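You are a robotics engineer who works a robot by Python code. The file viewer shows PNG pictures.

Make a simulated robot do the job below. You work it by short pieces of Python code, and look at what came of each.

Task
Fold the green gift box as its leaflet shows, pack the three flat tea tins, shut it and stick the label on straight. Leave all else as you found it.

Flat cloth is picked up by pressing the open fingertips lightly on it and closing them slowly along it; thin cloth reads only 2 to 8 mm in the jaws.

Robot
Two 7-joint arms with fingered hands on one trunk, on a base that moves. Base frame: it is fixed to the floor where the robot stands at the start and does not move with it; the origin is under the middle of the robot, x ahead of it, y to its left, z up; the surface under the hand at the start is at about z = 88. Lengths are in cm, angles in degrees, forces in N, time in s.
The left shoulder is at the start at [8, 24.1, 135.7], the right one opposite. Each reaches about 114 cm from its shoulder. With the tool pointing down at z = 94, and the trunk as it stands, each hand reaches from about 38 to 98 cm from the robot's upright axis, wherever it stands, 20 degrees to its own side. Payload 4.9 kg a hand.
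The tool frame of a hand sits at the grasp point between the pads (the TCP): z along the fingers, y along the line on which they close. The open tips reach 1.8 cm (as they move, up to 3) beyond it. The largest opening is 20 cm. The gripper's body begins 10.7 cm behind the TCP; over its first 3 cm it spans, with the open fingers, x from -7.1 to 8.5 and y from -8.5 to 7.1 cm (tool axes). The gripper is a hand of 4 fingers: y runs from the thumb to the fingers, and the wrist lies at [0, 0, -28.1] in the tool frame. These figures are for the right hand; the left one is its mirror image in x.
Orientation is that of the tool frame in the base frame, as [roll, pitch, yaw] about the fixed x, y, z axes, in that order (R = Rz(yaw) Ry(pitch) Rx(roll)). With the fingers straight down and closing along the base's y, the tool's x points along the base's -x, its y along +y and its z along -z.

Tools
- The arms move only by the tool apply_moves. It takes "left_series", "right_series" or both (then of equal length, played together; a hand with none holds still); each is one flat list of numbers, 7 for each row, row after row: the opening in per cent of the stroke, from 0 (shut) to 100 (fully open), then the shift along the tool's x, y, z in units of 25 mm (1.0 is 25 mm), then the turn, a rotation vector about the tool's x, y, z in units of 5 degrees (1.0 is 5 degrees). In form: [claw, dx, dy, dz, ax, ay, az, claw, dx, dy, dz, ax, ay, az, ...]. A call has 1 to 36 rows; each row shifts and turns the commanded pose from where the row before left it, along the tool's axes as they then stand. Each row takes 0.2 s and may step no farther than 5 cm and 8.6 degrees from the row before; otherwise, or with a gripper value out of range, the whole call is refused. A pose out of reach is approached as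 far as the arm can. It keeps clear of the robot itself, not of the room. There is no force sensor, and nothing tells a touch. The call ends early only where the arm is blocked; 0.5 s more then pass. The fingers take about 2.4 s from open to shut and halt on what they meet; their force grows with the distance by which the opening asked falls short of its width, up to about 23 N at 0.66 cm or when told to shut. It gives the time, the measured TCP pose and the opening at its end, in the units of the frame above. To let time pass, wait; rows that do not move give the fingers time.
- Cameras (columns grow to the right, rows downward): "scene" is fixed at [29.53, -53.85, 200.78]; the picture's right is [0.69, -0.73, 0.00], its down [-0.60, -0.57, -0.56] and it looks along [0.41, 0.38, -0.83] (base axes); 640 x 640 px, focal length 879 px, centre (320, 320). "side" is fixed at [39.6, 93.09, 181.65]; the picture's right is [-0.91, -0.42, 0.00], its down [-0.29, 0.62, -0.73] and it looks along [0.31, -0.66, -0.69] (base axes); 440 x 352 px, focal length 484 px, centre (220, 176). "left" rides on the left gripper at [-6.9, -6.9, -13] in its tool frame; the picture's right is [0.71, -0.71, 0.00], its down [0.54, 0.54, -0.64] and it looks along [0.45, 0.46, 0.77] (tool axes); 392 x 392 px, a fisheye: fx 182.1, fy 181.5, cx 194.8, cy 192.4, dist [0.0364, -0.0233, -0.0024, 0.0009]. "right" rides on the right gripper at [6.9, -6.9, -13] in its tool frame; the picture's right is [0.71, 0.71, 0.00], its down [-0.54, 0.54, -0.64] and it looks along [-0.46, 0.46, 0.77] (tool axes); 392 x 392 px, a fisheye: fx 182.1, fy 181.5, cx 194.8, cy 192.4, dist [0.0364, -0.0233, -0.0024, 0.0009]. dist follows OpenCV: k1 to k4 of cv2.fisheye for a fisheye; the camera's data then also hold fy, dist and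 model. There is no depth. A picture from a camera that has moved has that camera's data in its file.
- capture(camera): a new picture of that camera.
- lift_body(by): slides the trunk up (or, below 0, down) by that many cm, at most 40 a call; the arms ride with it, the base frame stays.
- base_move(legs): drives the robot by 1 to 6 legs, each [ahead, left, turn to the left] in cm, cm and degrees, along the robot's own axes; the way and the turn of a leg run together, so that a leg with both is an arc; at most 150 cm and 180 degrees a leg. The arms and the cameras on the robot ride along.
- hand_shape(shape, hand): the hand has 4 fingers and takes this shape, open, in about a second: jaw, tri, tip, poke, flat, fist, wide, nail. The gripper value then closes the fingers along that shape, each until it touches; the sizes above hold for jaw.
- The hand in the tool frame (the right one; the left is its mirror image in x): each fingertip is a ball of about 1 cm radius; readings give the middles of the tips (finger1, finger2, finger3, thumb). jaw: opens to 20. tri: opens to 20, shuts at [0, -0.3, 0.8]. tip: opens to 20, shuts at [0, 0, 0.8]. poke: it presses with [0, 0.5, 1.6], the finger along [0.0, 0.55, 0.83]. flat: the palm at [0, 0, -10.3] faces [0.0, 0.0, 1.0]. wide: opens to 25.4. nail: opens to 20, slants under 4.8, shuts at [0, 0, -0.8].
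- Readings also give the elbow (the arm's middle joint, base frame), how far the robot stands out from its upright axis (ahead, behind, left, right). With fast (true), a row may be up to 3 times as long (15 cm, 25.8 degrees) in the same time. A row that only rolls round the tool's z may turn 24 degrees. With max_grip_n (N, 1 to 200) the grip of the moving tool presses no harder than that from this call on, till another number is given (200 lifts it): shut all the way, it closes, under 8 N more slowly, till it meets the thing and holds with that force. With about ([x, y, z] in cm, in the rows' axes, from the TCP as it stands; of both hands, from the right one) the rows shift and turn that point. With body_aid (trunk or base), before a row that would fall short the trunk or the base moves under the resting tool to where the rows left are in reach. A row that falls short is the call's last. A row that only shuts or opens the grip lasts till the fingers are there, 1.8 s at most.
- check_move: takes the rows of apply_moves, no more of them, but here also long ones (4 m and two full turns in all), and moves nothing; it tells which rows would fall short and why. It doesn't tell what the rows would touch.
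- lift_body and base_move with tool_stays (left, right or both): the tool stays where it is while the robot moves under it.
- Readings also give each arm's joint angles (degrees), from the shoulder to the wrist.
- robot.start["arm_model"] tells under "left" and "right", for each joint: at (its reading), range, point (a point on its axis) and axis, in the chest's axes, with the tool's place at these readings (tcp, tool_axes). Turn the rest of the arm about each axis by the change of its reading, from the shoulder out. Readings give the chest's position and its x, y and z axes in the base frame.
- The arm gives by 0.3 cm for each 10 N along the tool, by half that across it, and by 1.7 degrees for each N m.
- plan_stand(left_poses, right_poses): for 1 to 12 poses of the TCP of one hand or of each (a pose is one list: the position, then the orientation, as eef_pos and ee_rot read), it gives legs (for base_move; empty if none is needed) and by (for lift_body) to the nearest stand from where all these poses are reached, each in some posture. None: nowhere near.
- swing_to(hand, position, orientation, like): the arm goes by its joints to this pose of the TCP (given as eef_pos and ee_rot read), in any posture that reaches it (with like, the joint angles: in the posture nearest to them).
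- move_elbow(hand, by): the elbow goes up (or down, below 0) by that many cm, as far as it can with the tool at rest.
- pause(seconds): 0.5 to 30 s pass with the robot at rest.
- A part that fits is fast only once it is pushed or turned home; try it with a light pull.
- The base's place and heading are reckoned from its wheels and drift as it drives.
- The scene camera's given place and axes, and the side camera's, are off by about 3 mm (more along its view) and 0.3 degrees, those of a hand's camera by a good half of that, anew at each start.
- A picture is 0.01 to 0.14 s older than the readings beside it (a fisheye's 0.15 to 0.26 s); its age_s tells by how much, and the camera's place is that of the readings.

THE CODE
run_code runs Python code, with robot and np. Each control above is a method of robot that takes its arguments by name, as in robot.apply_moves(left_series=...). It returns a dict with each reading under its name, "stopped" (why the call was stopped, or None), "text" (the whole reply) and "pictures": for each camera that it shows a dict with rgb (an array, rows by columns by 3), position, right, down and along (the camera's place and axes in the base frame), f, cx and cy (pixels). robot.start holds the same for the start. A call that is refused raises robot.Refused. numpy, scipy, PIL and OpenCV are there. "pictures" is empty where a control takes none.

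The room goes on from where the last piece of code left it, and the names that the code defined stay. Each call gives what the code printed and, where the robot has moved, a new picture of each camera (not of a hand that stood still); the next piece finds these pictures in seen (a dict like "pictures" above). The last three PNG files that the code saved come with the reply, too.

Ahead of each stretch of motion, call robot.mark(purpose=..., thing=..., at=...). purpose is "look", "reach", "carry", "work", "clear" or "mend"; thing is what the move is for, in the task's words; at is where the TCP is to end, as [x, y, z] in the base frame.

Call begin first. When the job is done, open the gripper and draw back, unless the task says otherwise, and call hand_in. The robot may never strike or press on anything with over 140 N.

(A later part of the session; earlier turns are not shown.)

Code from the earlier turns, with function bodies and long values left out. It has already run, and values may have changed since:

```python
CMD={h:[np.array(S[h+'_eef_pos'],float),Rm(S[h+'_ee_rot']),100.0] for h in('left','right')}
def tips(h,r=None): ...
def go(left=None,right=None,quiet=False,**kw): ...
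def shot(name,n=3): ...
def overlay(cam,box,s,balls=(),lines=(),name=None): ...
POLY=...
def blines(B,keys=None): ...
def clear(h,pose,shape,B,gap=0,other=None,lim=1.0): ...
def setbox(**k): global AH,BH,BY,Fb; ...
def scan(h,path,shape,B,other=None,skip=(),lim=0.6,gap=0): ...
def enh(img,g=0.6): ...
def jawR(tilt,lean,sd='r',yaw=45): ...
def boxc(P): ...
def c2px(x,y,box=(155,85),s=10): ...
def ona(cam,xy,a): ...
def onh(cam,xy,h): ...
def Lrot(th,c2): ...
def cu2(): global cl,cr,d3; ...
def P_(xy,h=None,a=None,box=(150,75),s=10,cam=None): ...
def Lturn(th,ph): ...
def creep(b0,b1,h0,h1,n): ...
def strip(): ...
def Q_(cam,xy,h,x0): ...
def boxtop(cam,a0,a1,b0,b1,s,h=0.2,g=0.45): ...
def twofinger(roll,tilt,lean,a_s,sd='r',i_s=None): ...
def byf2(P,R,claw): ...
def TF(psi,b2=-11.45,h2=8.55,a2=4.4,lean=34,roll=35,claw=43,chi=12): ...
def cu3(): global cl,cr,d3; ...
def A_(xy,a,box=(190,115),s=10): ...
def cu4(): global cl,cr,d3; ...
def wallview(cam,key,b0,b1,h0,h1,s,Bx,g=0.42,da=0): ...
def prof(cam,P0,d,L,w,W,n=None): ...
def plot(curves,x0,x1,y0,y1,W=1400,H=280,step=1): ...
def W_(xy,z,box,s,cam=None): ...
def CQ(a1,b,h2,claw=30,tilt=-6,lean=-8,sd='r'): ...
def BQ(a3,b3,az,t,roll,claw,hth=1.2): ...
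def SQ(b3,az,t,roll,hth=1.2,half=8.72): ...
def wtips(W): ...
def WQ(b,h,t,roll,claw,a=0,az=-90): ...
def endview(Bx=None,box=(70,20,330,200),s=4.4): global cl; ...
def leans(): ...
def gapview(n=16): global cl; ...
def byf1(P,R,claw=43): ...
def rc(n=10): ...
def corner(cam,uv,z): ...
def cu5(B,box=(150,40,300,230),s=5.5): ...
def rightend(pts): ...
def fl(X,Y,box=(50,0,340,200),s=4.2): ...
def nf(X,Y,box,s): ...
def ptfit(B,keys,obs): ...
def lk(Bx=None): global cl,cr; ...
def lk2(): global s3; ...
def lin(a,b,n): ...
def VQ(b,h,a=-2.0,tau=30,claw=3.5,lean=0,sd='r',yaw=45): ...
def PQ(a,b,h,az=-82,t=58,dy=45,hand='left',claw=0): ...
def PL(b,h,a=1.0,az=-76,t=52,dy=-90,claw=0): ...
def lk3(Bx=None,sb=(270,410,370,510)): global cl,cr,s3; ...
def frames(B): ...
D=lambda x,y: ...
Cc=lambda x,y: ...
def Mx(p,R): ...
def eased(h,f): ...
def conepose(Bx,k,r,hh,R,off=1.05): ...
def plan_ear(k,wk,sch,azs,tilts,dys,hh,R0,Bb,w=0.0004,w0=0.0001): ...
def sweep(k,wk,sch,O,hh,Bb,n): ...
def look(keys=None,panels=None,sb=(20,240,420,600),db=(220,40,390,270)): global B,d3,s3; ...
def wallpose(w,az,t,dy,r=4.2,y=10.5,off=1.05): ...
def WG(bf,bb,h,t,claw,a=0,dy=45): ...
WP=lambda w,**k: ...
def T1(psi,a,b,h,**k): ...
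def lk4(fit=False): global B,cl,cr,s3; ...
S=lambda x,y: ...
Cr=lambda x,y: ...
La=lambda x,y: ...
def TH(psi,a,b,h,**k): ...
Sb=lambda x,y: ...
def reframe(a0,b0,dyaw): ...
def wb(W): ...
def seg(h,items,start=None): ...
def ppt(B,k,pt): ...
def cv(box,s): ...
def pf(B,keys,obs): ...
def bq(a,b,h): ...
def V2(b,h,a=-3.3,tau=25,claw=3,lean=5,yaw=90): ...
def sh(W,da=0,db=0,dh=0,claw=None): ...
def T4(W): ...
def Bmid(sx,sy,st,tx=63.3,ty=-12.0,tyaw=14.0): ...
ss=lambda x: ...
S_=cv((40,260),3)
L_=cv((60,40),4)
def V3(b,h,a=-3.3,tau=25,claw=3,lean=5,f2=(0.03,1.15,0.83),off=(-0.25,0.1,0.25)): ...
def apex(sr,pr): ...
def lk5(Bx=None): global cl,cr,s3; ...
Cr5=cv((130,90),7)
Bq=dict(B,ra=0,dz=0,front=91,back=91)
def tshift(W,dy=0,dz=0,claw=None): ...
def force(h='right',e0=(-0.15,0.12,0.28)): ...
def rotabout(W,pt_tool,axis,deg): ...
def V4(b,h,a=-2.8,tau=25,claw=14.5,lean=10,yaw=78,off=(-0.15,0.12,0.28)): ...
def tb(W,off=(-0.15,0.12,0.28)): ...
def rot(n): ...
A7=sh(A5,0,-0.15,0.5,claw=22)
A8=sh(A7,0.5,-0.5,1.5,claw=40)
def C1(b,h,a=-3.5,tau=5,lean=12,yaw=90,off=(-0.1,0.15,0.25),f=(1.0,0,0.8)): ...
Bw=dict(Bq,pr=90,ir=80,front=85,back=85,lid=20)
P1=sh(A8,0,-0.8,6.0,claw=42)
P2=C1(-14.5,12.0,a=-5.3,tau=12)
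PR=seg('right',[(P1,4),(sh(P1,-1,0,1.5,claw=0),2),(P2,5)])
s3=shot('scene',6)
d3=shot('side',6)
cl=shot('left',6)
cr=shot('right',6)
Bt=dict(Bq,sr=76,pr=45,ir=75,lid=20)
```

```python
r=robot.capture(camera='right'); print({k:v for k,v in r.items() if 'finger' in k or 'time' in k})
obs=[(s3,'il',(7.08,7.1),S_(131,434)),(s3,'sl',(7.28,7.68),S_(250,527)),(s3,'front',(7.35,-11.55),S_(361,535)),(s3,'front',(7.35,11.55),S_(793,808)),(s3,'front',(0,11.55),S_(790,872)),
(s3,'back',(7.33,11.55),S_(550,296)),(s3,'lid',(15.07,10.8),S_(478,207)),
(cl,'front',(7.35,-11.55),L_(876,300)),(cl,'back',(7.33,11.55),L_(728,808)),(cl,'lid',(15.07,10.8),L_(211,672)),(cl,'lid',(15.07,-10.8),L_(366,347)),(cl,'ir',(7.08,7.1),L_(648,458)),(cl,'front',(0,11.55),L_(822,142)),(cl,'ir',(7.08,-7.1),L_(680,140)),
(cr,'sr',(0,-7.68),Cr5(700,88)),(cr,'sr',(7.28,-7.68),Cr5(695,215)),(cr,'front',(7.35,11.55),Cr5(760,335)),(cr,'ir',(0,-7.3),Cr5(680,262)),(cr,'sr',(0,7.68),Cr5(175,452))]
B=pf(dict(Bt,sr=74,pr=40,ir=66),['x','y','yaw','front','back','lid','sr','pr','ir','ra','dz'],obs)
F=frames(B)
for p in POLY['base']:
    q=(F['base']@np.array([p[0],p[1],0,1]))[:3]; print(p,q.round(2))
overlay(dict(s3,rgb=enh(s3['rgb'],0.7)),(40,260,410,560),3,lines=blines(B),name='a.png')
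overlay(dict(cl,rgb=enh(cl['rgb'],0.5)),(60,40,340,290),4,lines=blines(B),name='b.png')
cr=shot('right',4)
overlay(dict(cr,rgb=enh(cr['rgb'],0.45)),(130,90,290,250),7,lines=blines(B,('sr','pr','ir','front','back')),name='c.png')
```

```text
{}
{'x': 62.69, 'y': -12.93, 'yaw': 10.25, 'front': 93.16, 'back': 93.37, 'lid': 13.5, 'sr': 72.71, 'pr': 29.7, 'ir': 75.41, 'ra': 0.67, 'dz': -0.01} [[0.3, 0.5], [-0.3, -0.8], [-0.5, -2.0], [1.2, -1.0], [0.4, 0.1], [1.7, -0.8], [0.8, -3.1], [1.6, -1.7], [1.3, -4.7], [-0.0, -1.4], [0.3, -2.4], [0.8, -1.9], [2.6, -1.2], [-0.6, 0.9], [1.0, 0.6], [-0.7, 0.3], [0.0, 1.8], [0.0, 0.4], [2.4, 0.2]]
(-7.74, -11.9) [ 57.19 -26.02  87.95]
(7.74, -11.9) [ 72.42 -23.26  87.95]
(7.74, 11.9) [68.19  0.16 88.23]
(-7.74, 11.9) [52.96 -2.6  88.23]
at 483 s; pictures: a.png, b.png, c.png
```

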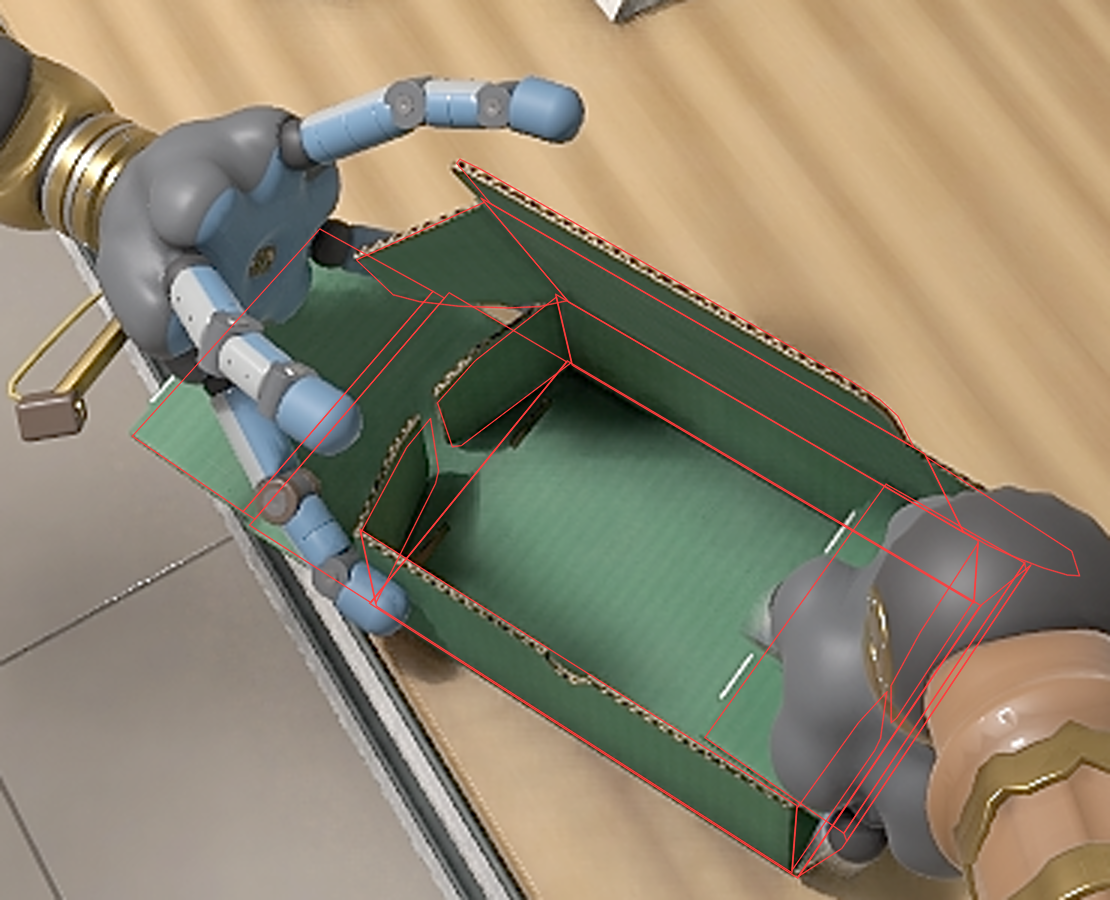

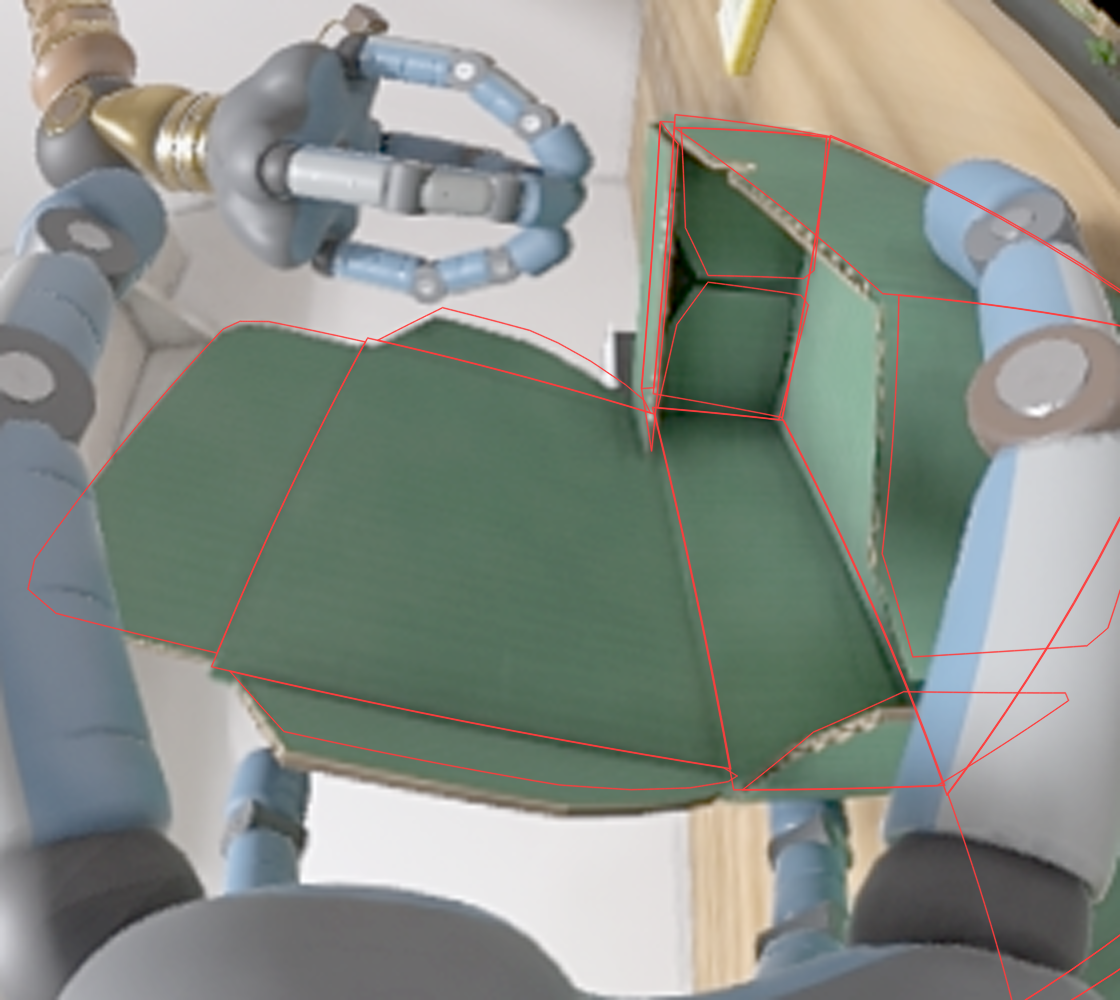

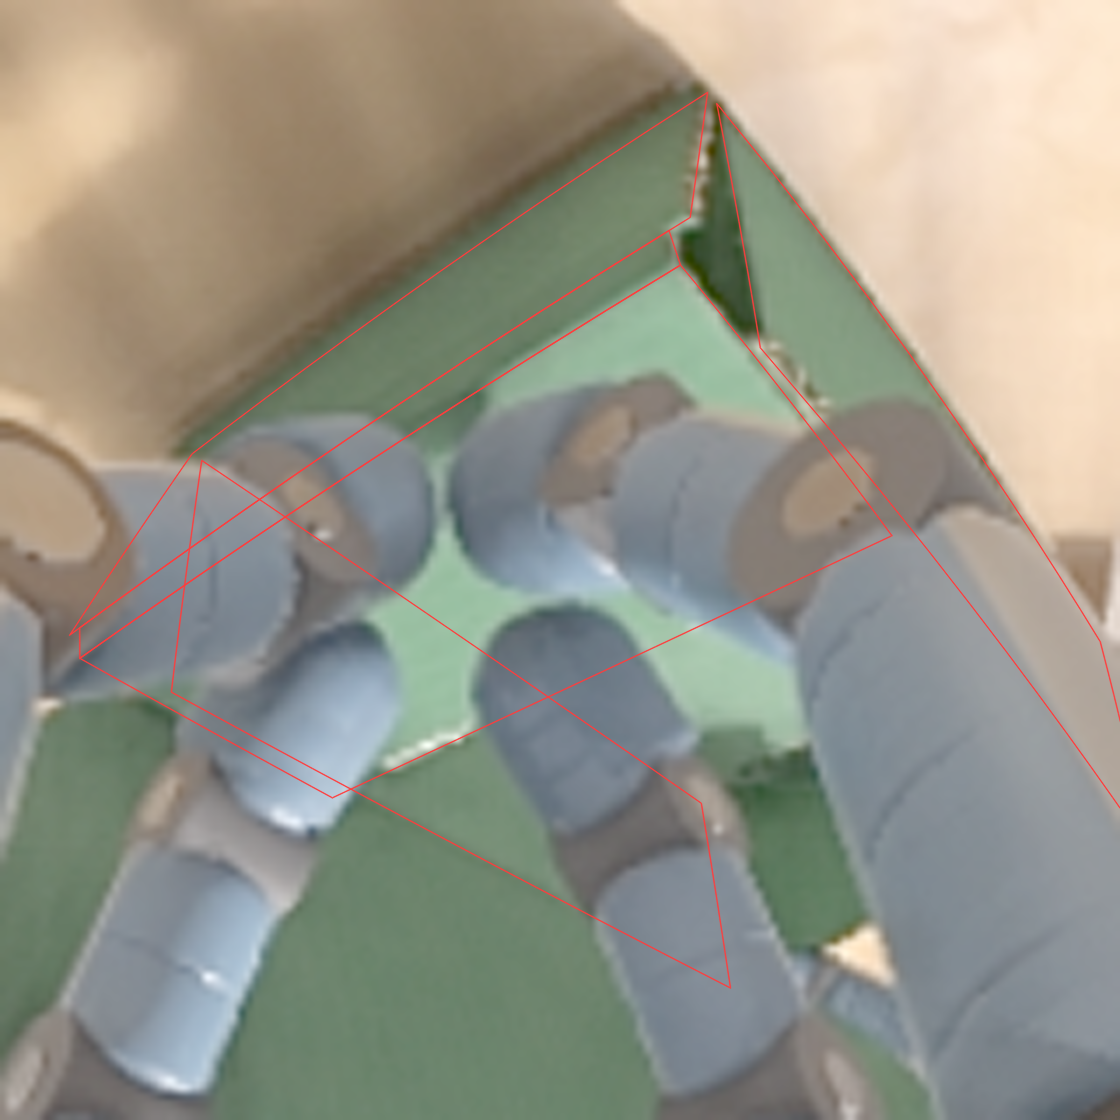

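```python
setbox(**{k:B[k] for k in ('x','y','yaw')})
go(left=seg('left',[(sh(CMD['left'],0,0,-0.2),2)]),max_grip_n=5)
Pc=C1(-15.6,10.6,a=-5.3,tau=32)
robot.mark(purpose="reach",thing="right side wall of the green gift box",at=[float(v) for v in Pc[0]])
go(right=seg('right',[(CMD['right'],1),(Pc,4)]),max_grip_n=200)
lk5(dict(B,ra=0,dz=0))
```

```text
t 483.4 stopped None
left wide p [ 60.6   -2.82 100.86] err [-0.26 -0.02 -0.03] rerr [ 0.3  -0.03  0.02] gap 21.56 q [51.1, 66.1, -129.6, 96.3, 34.8, 34.1, 62.8] elb [35.45, 53.28, 125.4]
   tips tool [[-11.59, -0.03, 0.52], [-0.05, 11.68, 0.38], [12.19, 0.23, 0.22], [-0.02, -11.86, 0.29]]
   tips base [[52.75, -5.37, 109.02], [68.66, -1.23, 109.17], [69.17, -0.85, 92.42], [52.53, -5.11, 92.47]]
t 485.1 stopped None
right jaw p [ 61.05 -29.32  99.58] err [-0.2   0.32  0.26] rerr [ 0.23 -0.16  0.09] gap 0.0 q [72.4, 81.3, -112.5, 105.0, 106.1, -49.5, -82.9] elb [25.06, -65.01, 137.59]
   tips tool [[0.91, 0.09, 1.01], [-0.11, 1.01, 0.83], [-1.06, 0.02, 0.93], [-0.08, -0.73, 0.9]]
   tips base [[60.23, -28.84, 98.6], [60.96, -28.02, 99.44], [62.14, -28.6, 99.05], [61.39, -29.4, 98.47]]
L [[8.52, 10.7, 4.3], [-8.62, 9.45, 4.39]]
R [[-5.25, -15.22, 10.5], [-4.39, -14.54, 11.34], [-3.33, -15.32, 10.95], [-4.21, -15.97, 10.37]]
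at 485 s; pictures: scene, right, side, a.png, c.png, b.png
```

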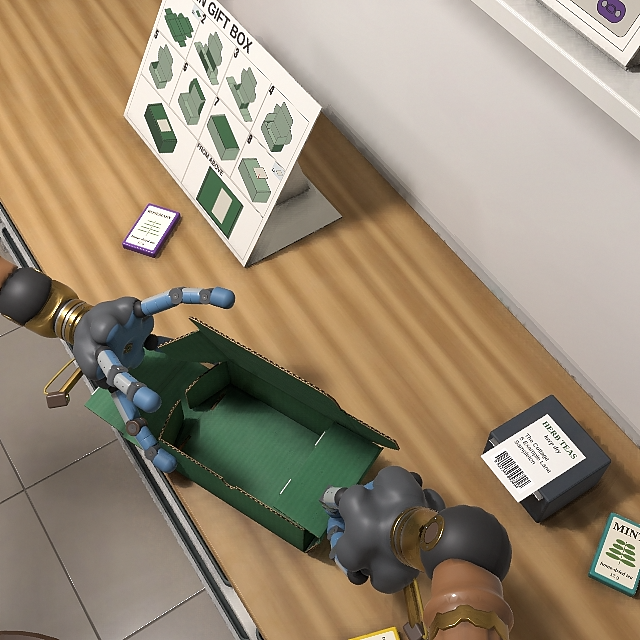

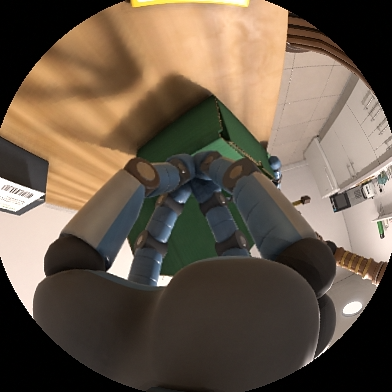

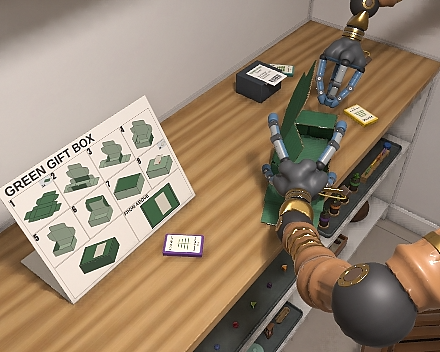

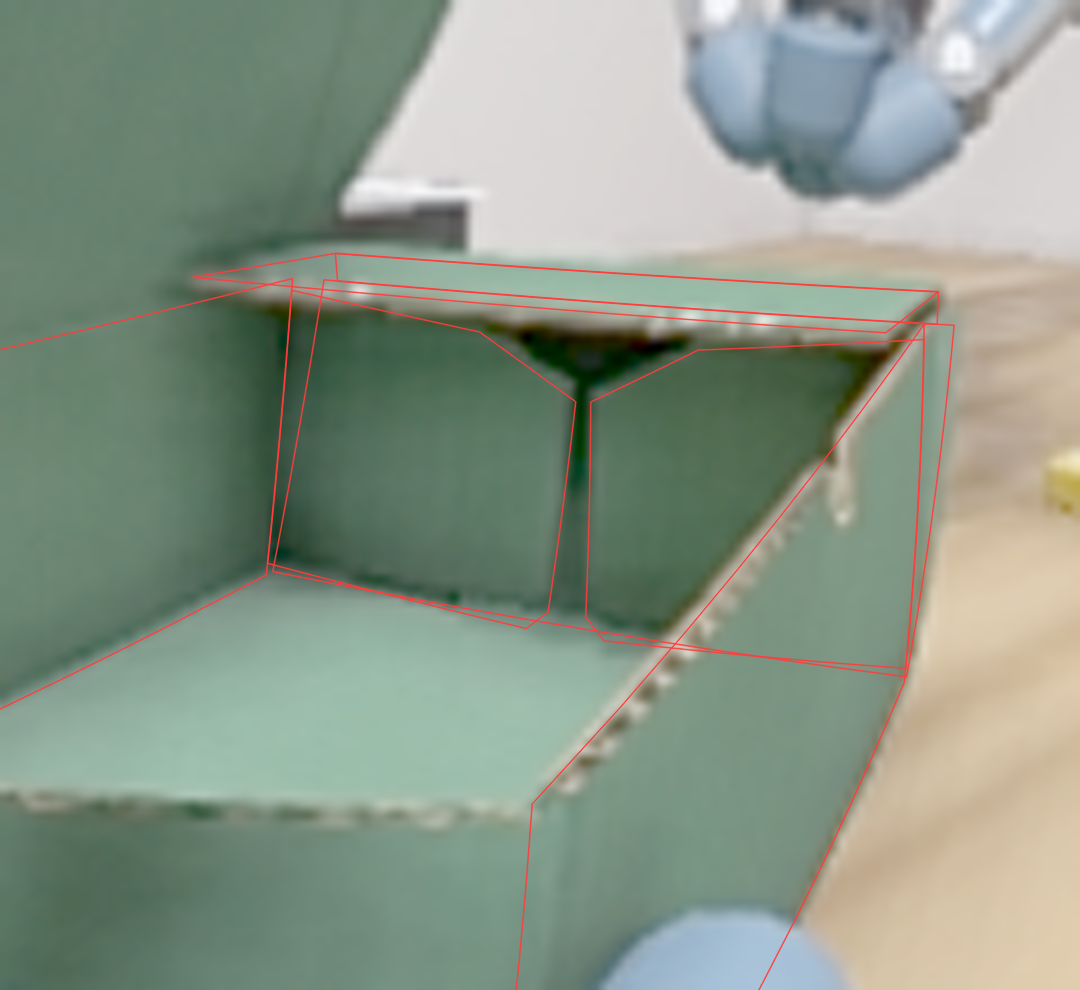

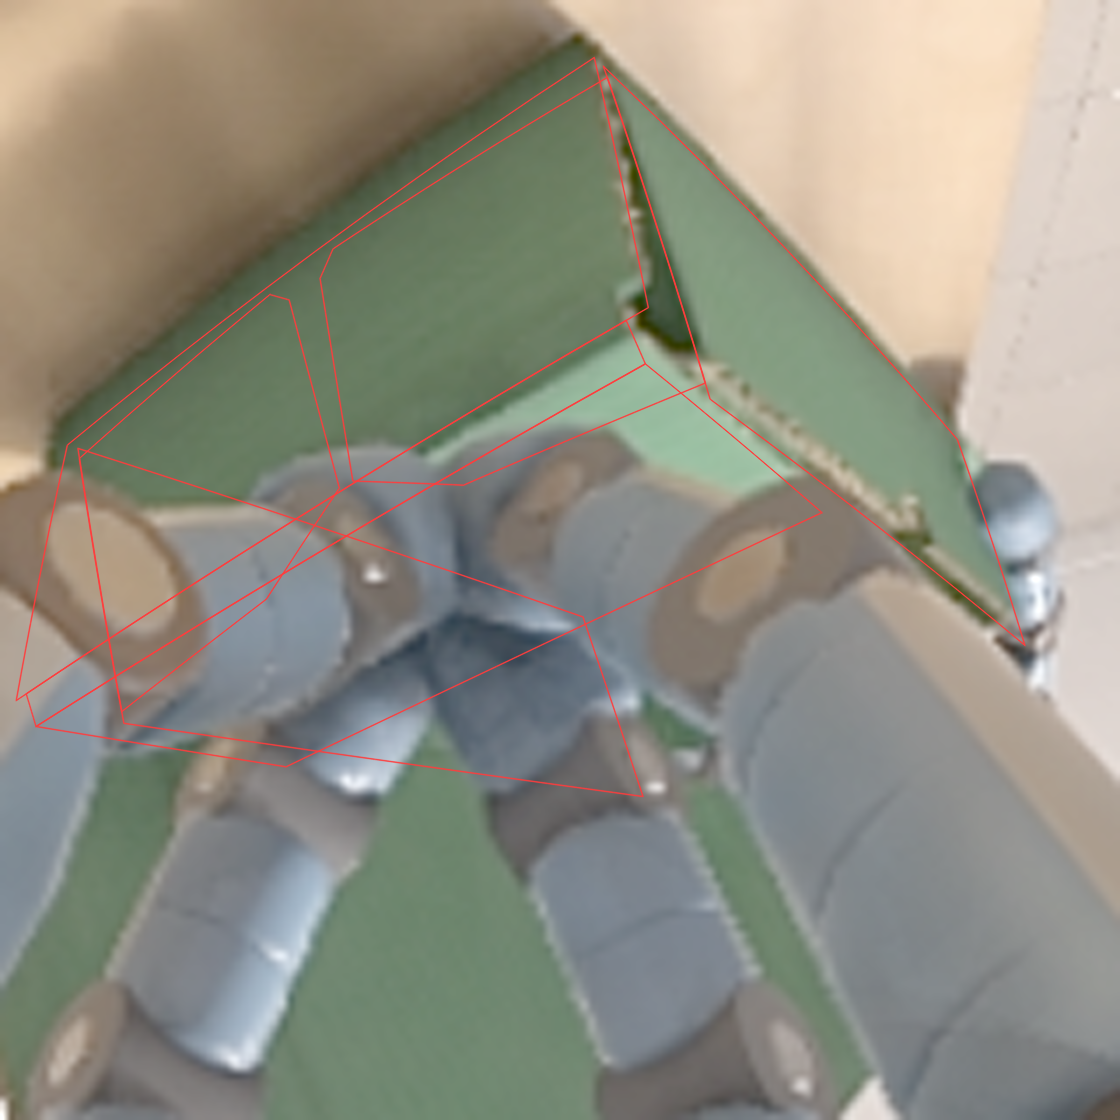

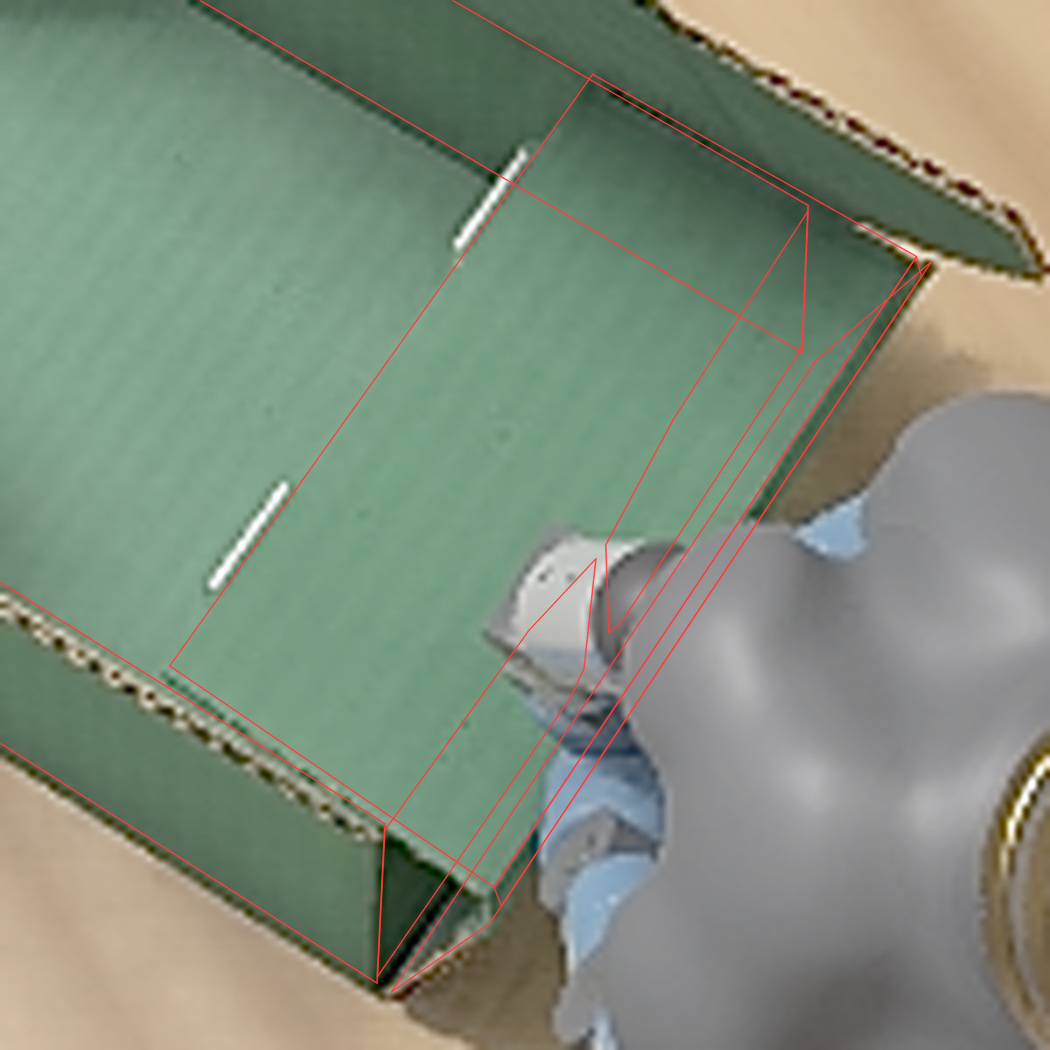

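```python
go(left=seg('left',[(sh(CMD['left'],0,0,0.3,claw=91.4),2)]),max_grip_n=200)
lk5(dict(B,ra=0,dz=0,front=88,back=88))
```

```text
t 485.9 stopped None
left wide p [ 60.59  -2.92 101.13] err [-0.27 -0.12 -0.06] rerr [ 0.21  0.05 -0.01] gap 22.0 q [51.1, 66.2, -129.6, 96.3, 34.9, 34.2, 63.0] elb [35.25, 53.29, 125.32]
   tips tool [[-11.76, -0.09, 0.26], [-0.05, 11.99, 0.19], [12.65, 0.33, -0.03], [-0.04, -12.2, -0.02]]
   tips base [[52.53, -5.24, 109.38], [68.83, -1.08, 109.64], [69.48, -0.63, 92.42], [52.18, -4.98, 92.53]]
L [[8.87, 10.9, 4.32], [-8.92, 9.7, 4.43]]
R [[-5.28, -15.23, 10.5], [-4.42, -14.55, 11.34], [-3.36, -15.33, 10.94], [-4.24, -15.98, 10.37]]
at 486 s; pictures: scene, left, side, a.png, c.png, b.png
```

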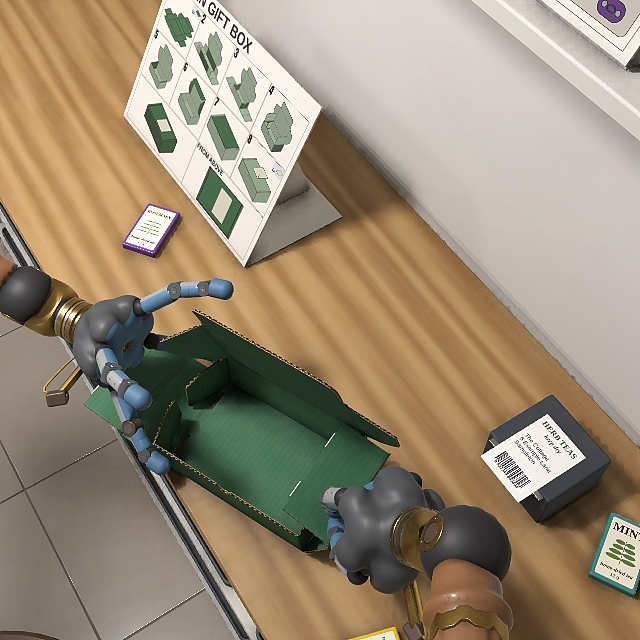

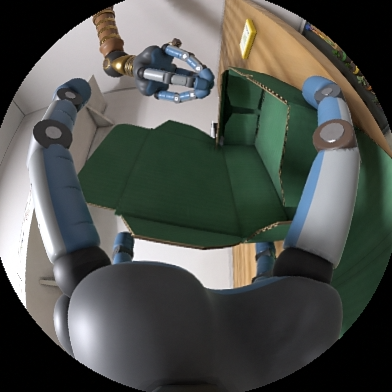

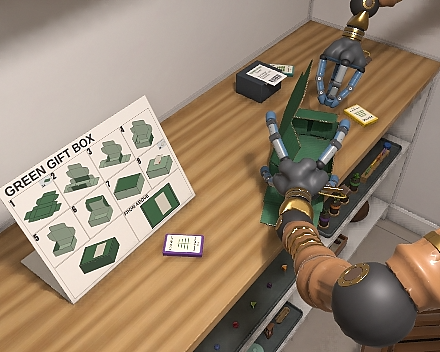

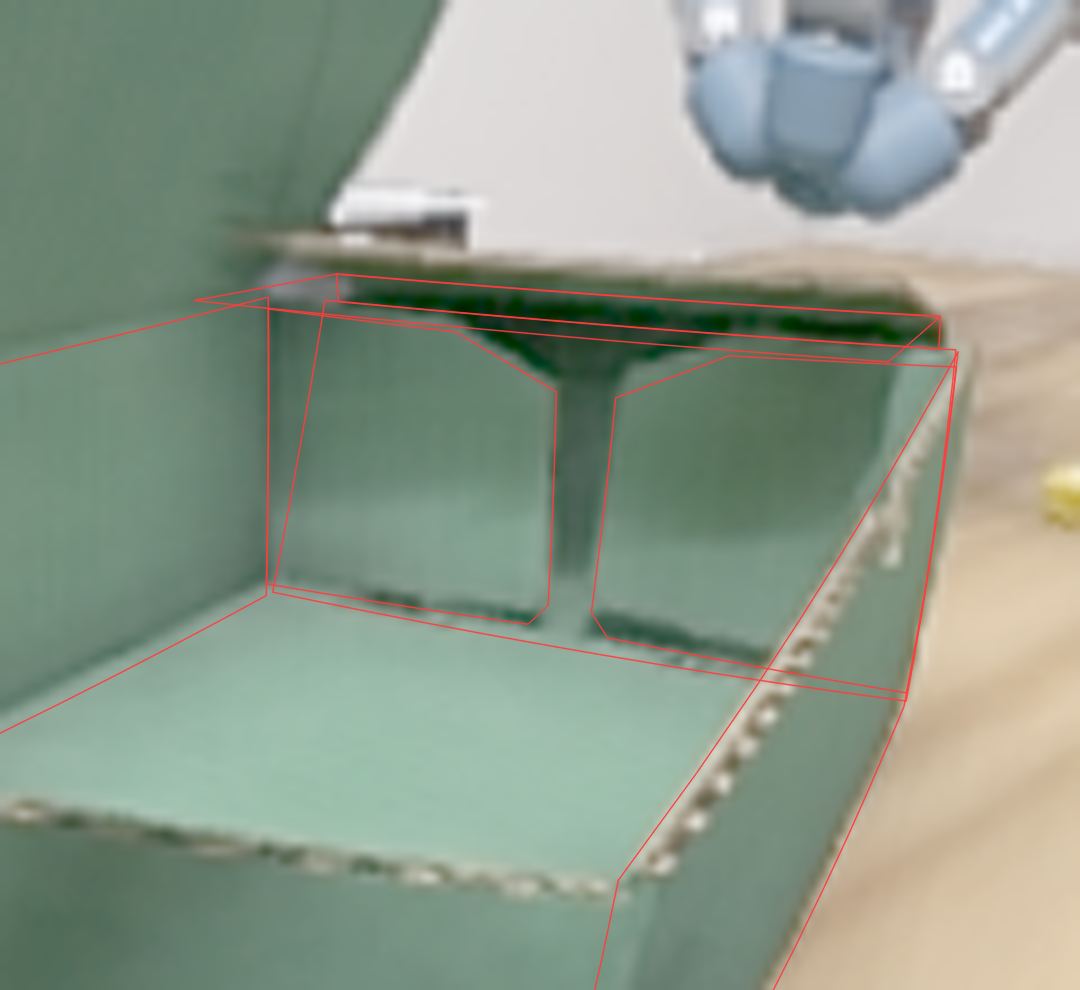

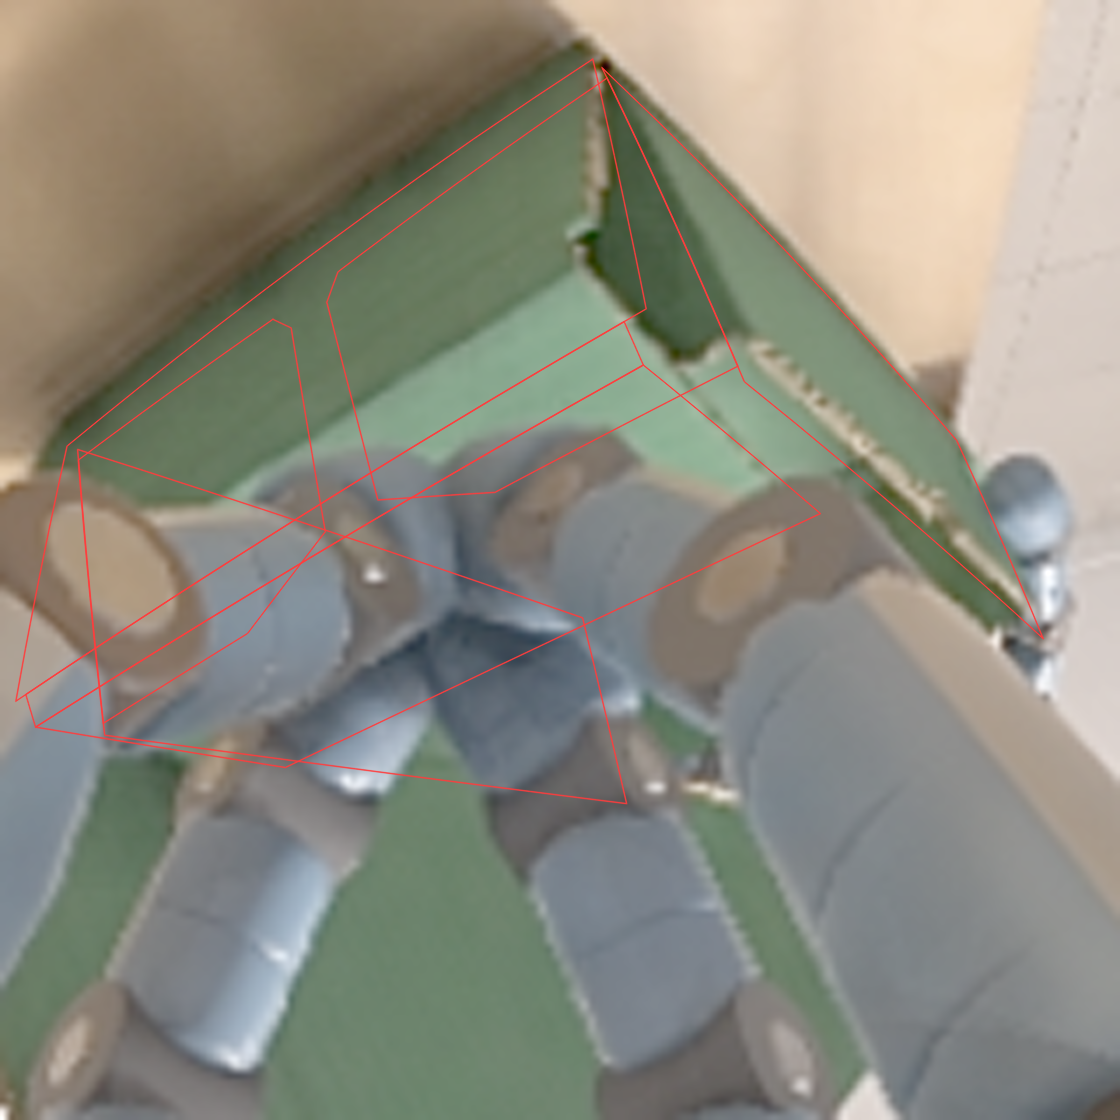

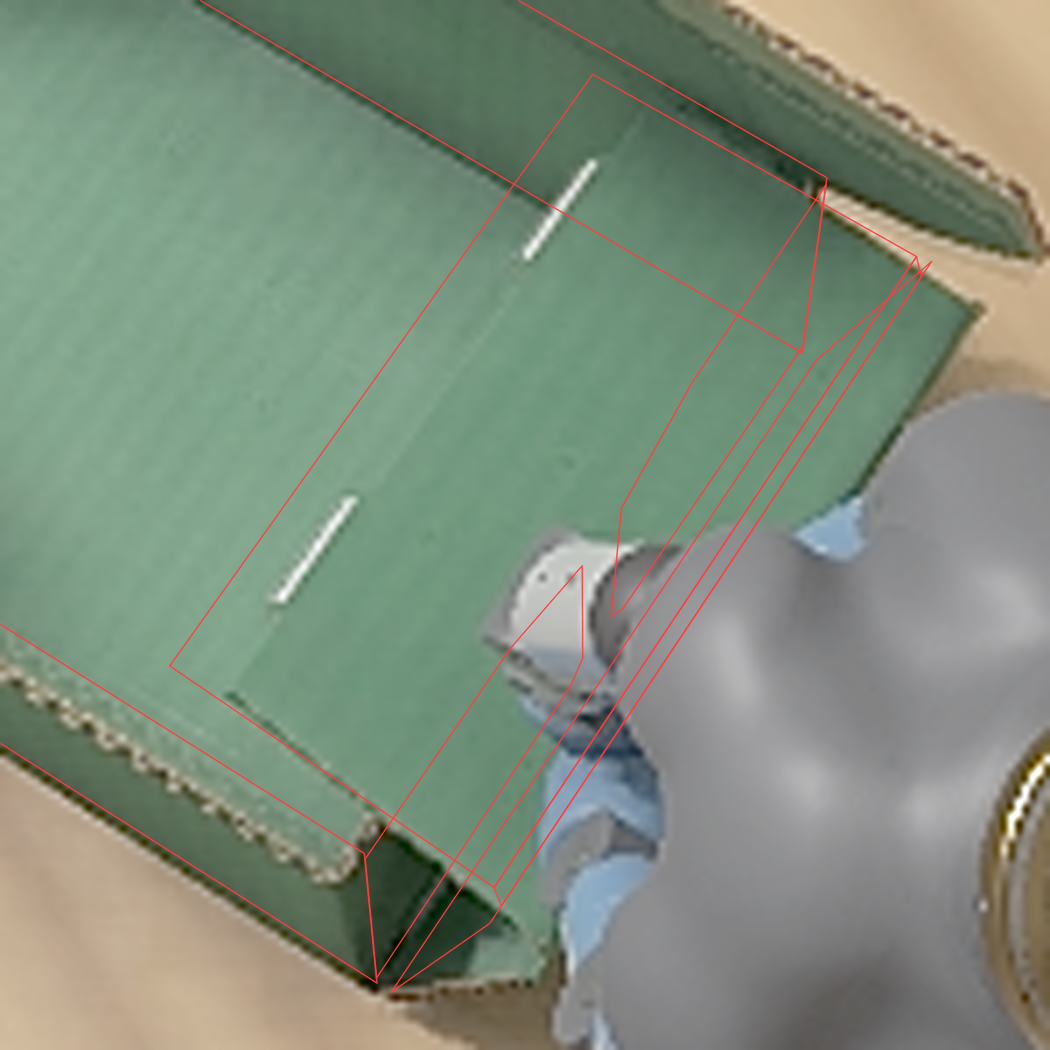

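```python
s3=shot('scene',6); d3=shot('side',6); cl=shot('left',6); cr=shot('right',6)
Bt=dict(B,ra=0,dz=0,front=85,back=88,sr=63,pr=28,ir=72)
overlay(dict(s3,rgb=enh(s3['rgb'],0.7)),(40,260,410,560),3,lines=blines(Bt),name='a.png')
overlay(dict(cl,rgb=enh(cl['rgb'],0.5)),(60,40,340,290),4,lines=blines(Bt),name='b.png')
overlay(dict(cr,rgb=enh(cr['rgb'],0.45)),(130,90,290,250),7,lines=blines(Bt,('sr','pr','ir','front','back')),name='c.png')
```

```text
at 486 s; pictures: a.png, b.png, c.png
```

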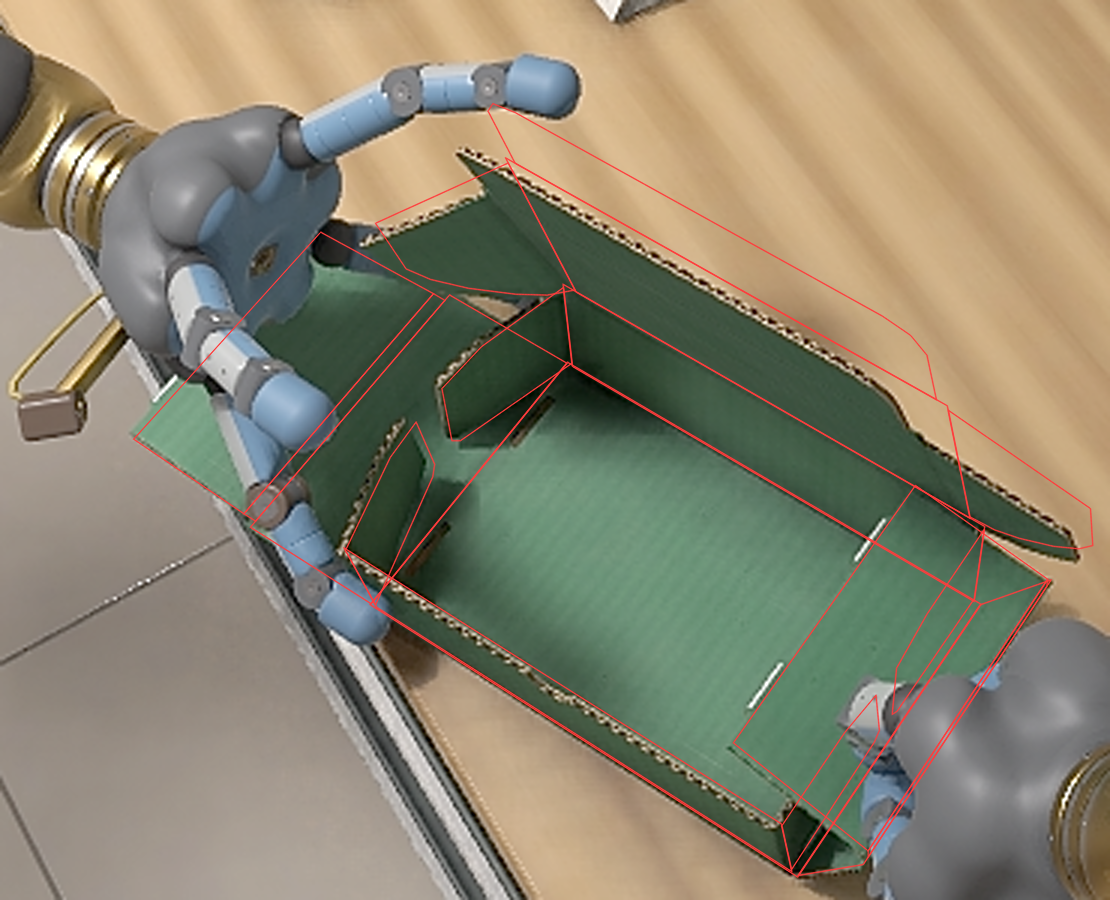

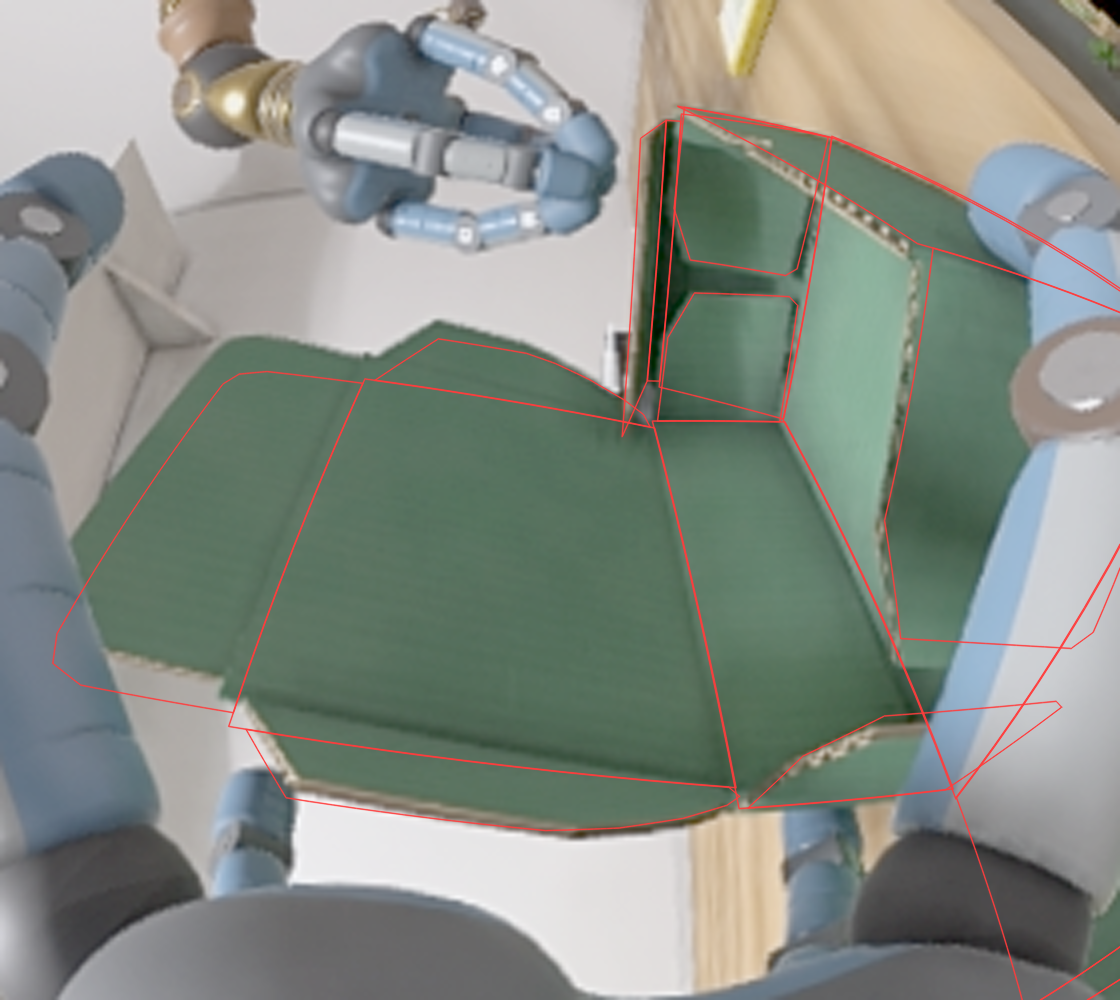

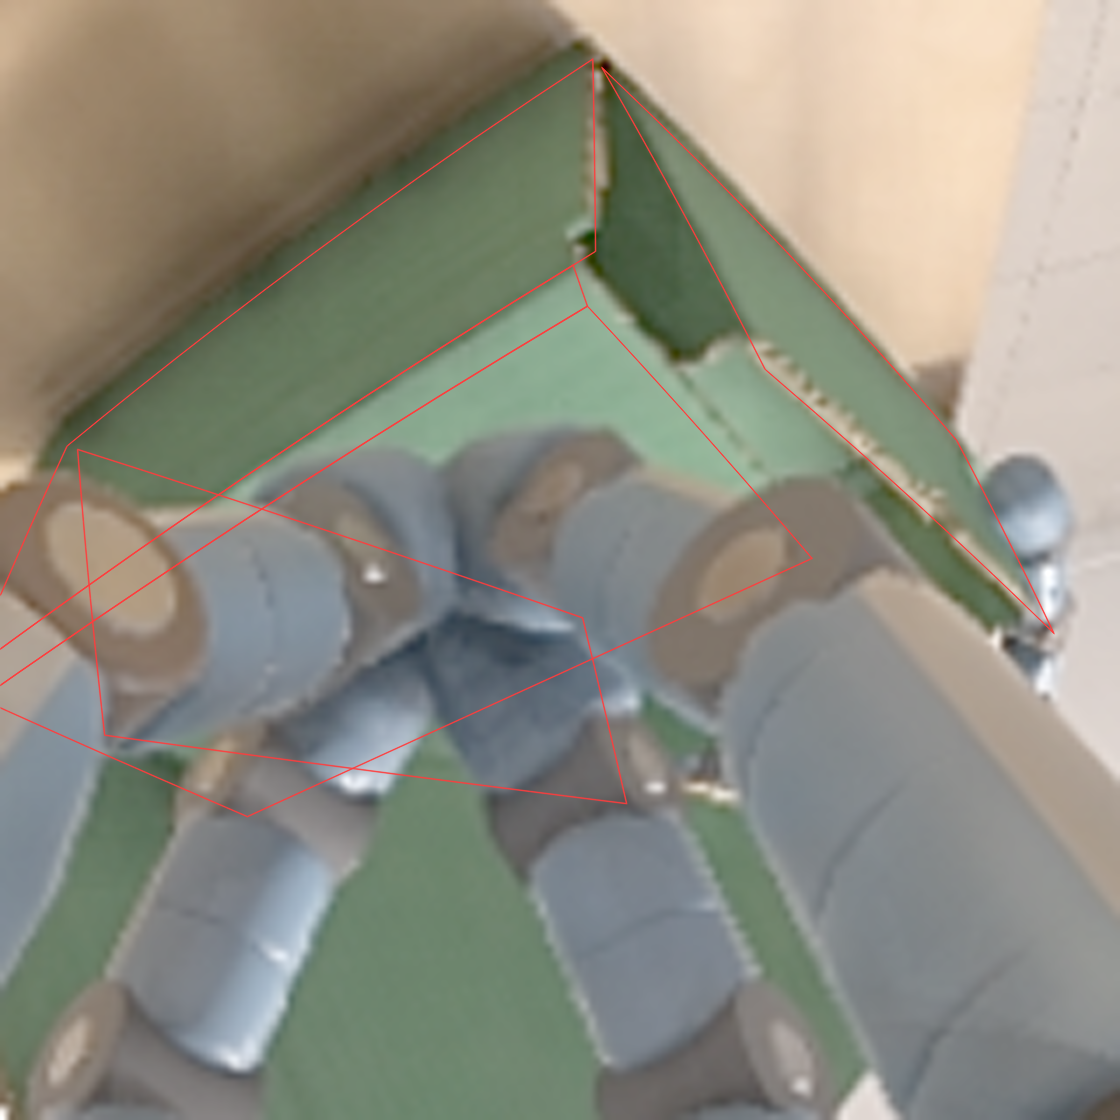

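```python
F1=(0.91,0.09,1.01); OF=(-0.1,0.2,0.28)
def C2(b,h,tau,a=-5.3,lean=12): return C1(b,h,a=a,tau=tau,lean=lean,off=OF,f=F1)
way=[(-16.1,9.0,32),(-15.7,7.97,32),(-15.15,8.2,29),(-14.58,8.42,26),(-14.0,8.58,23),(-13.42,8.7,20),(-12.9,8.77,17.5),(-12.38,8.82,15),(-11.95,8.83,13),(-11.56,8.83,11)]
PV=[C2(*w) for w in way]
robot.mark(purpose="work",thing="right side wall of the green gift box",at=[float(v) for v in PV[-1][0]])
go(right=PV)
print('F',force(e0=OF))
Bt=dict(Bt,sr=90,pr=30,ir=73)
lk5(Bt)
```

```text
t 488.8 stopped None
right jaw p [ 60.12 -25.53  98.34] err [-0.24  0.07  0.55] rerr [-0.11  0.08  0.33] gap 0.0 q [59.7, 93.3, -120.3, 117.7, 75.1, -45.8, -39.8] elb [34.01, -60.89, 146.03]
   tips tool [[0.91, 0.09, 1.01], [-0.1, 0.96, 0.82], [-1.06, 0.02, 0.93], [-0.08, -0.73, 0.9]]
   tips base [[59.39, -25.38, 97.2], [60.14, -24.41, 97.75], [61.29, -25.11, 97.67], [60.5, -26.01, 97.36]]
F [ 8.  5. -8.]
L [[8.57, 10.98, 4.41], [-8.73, 9.67, 4.31]]
R [[-5.46, -11.67, 9.1], [-4.55, -10.84, 9.65], [-3.55, -11.74, 9.57], [-4.48, -12.49, 9.26]]
at 489 s; pictures: scene, right, left, side, a.png, c.png, b.png
```

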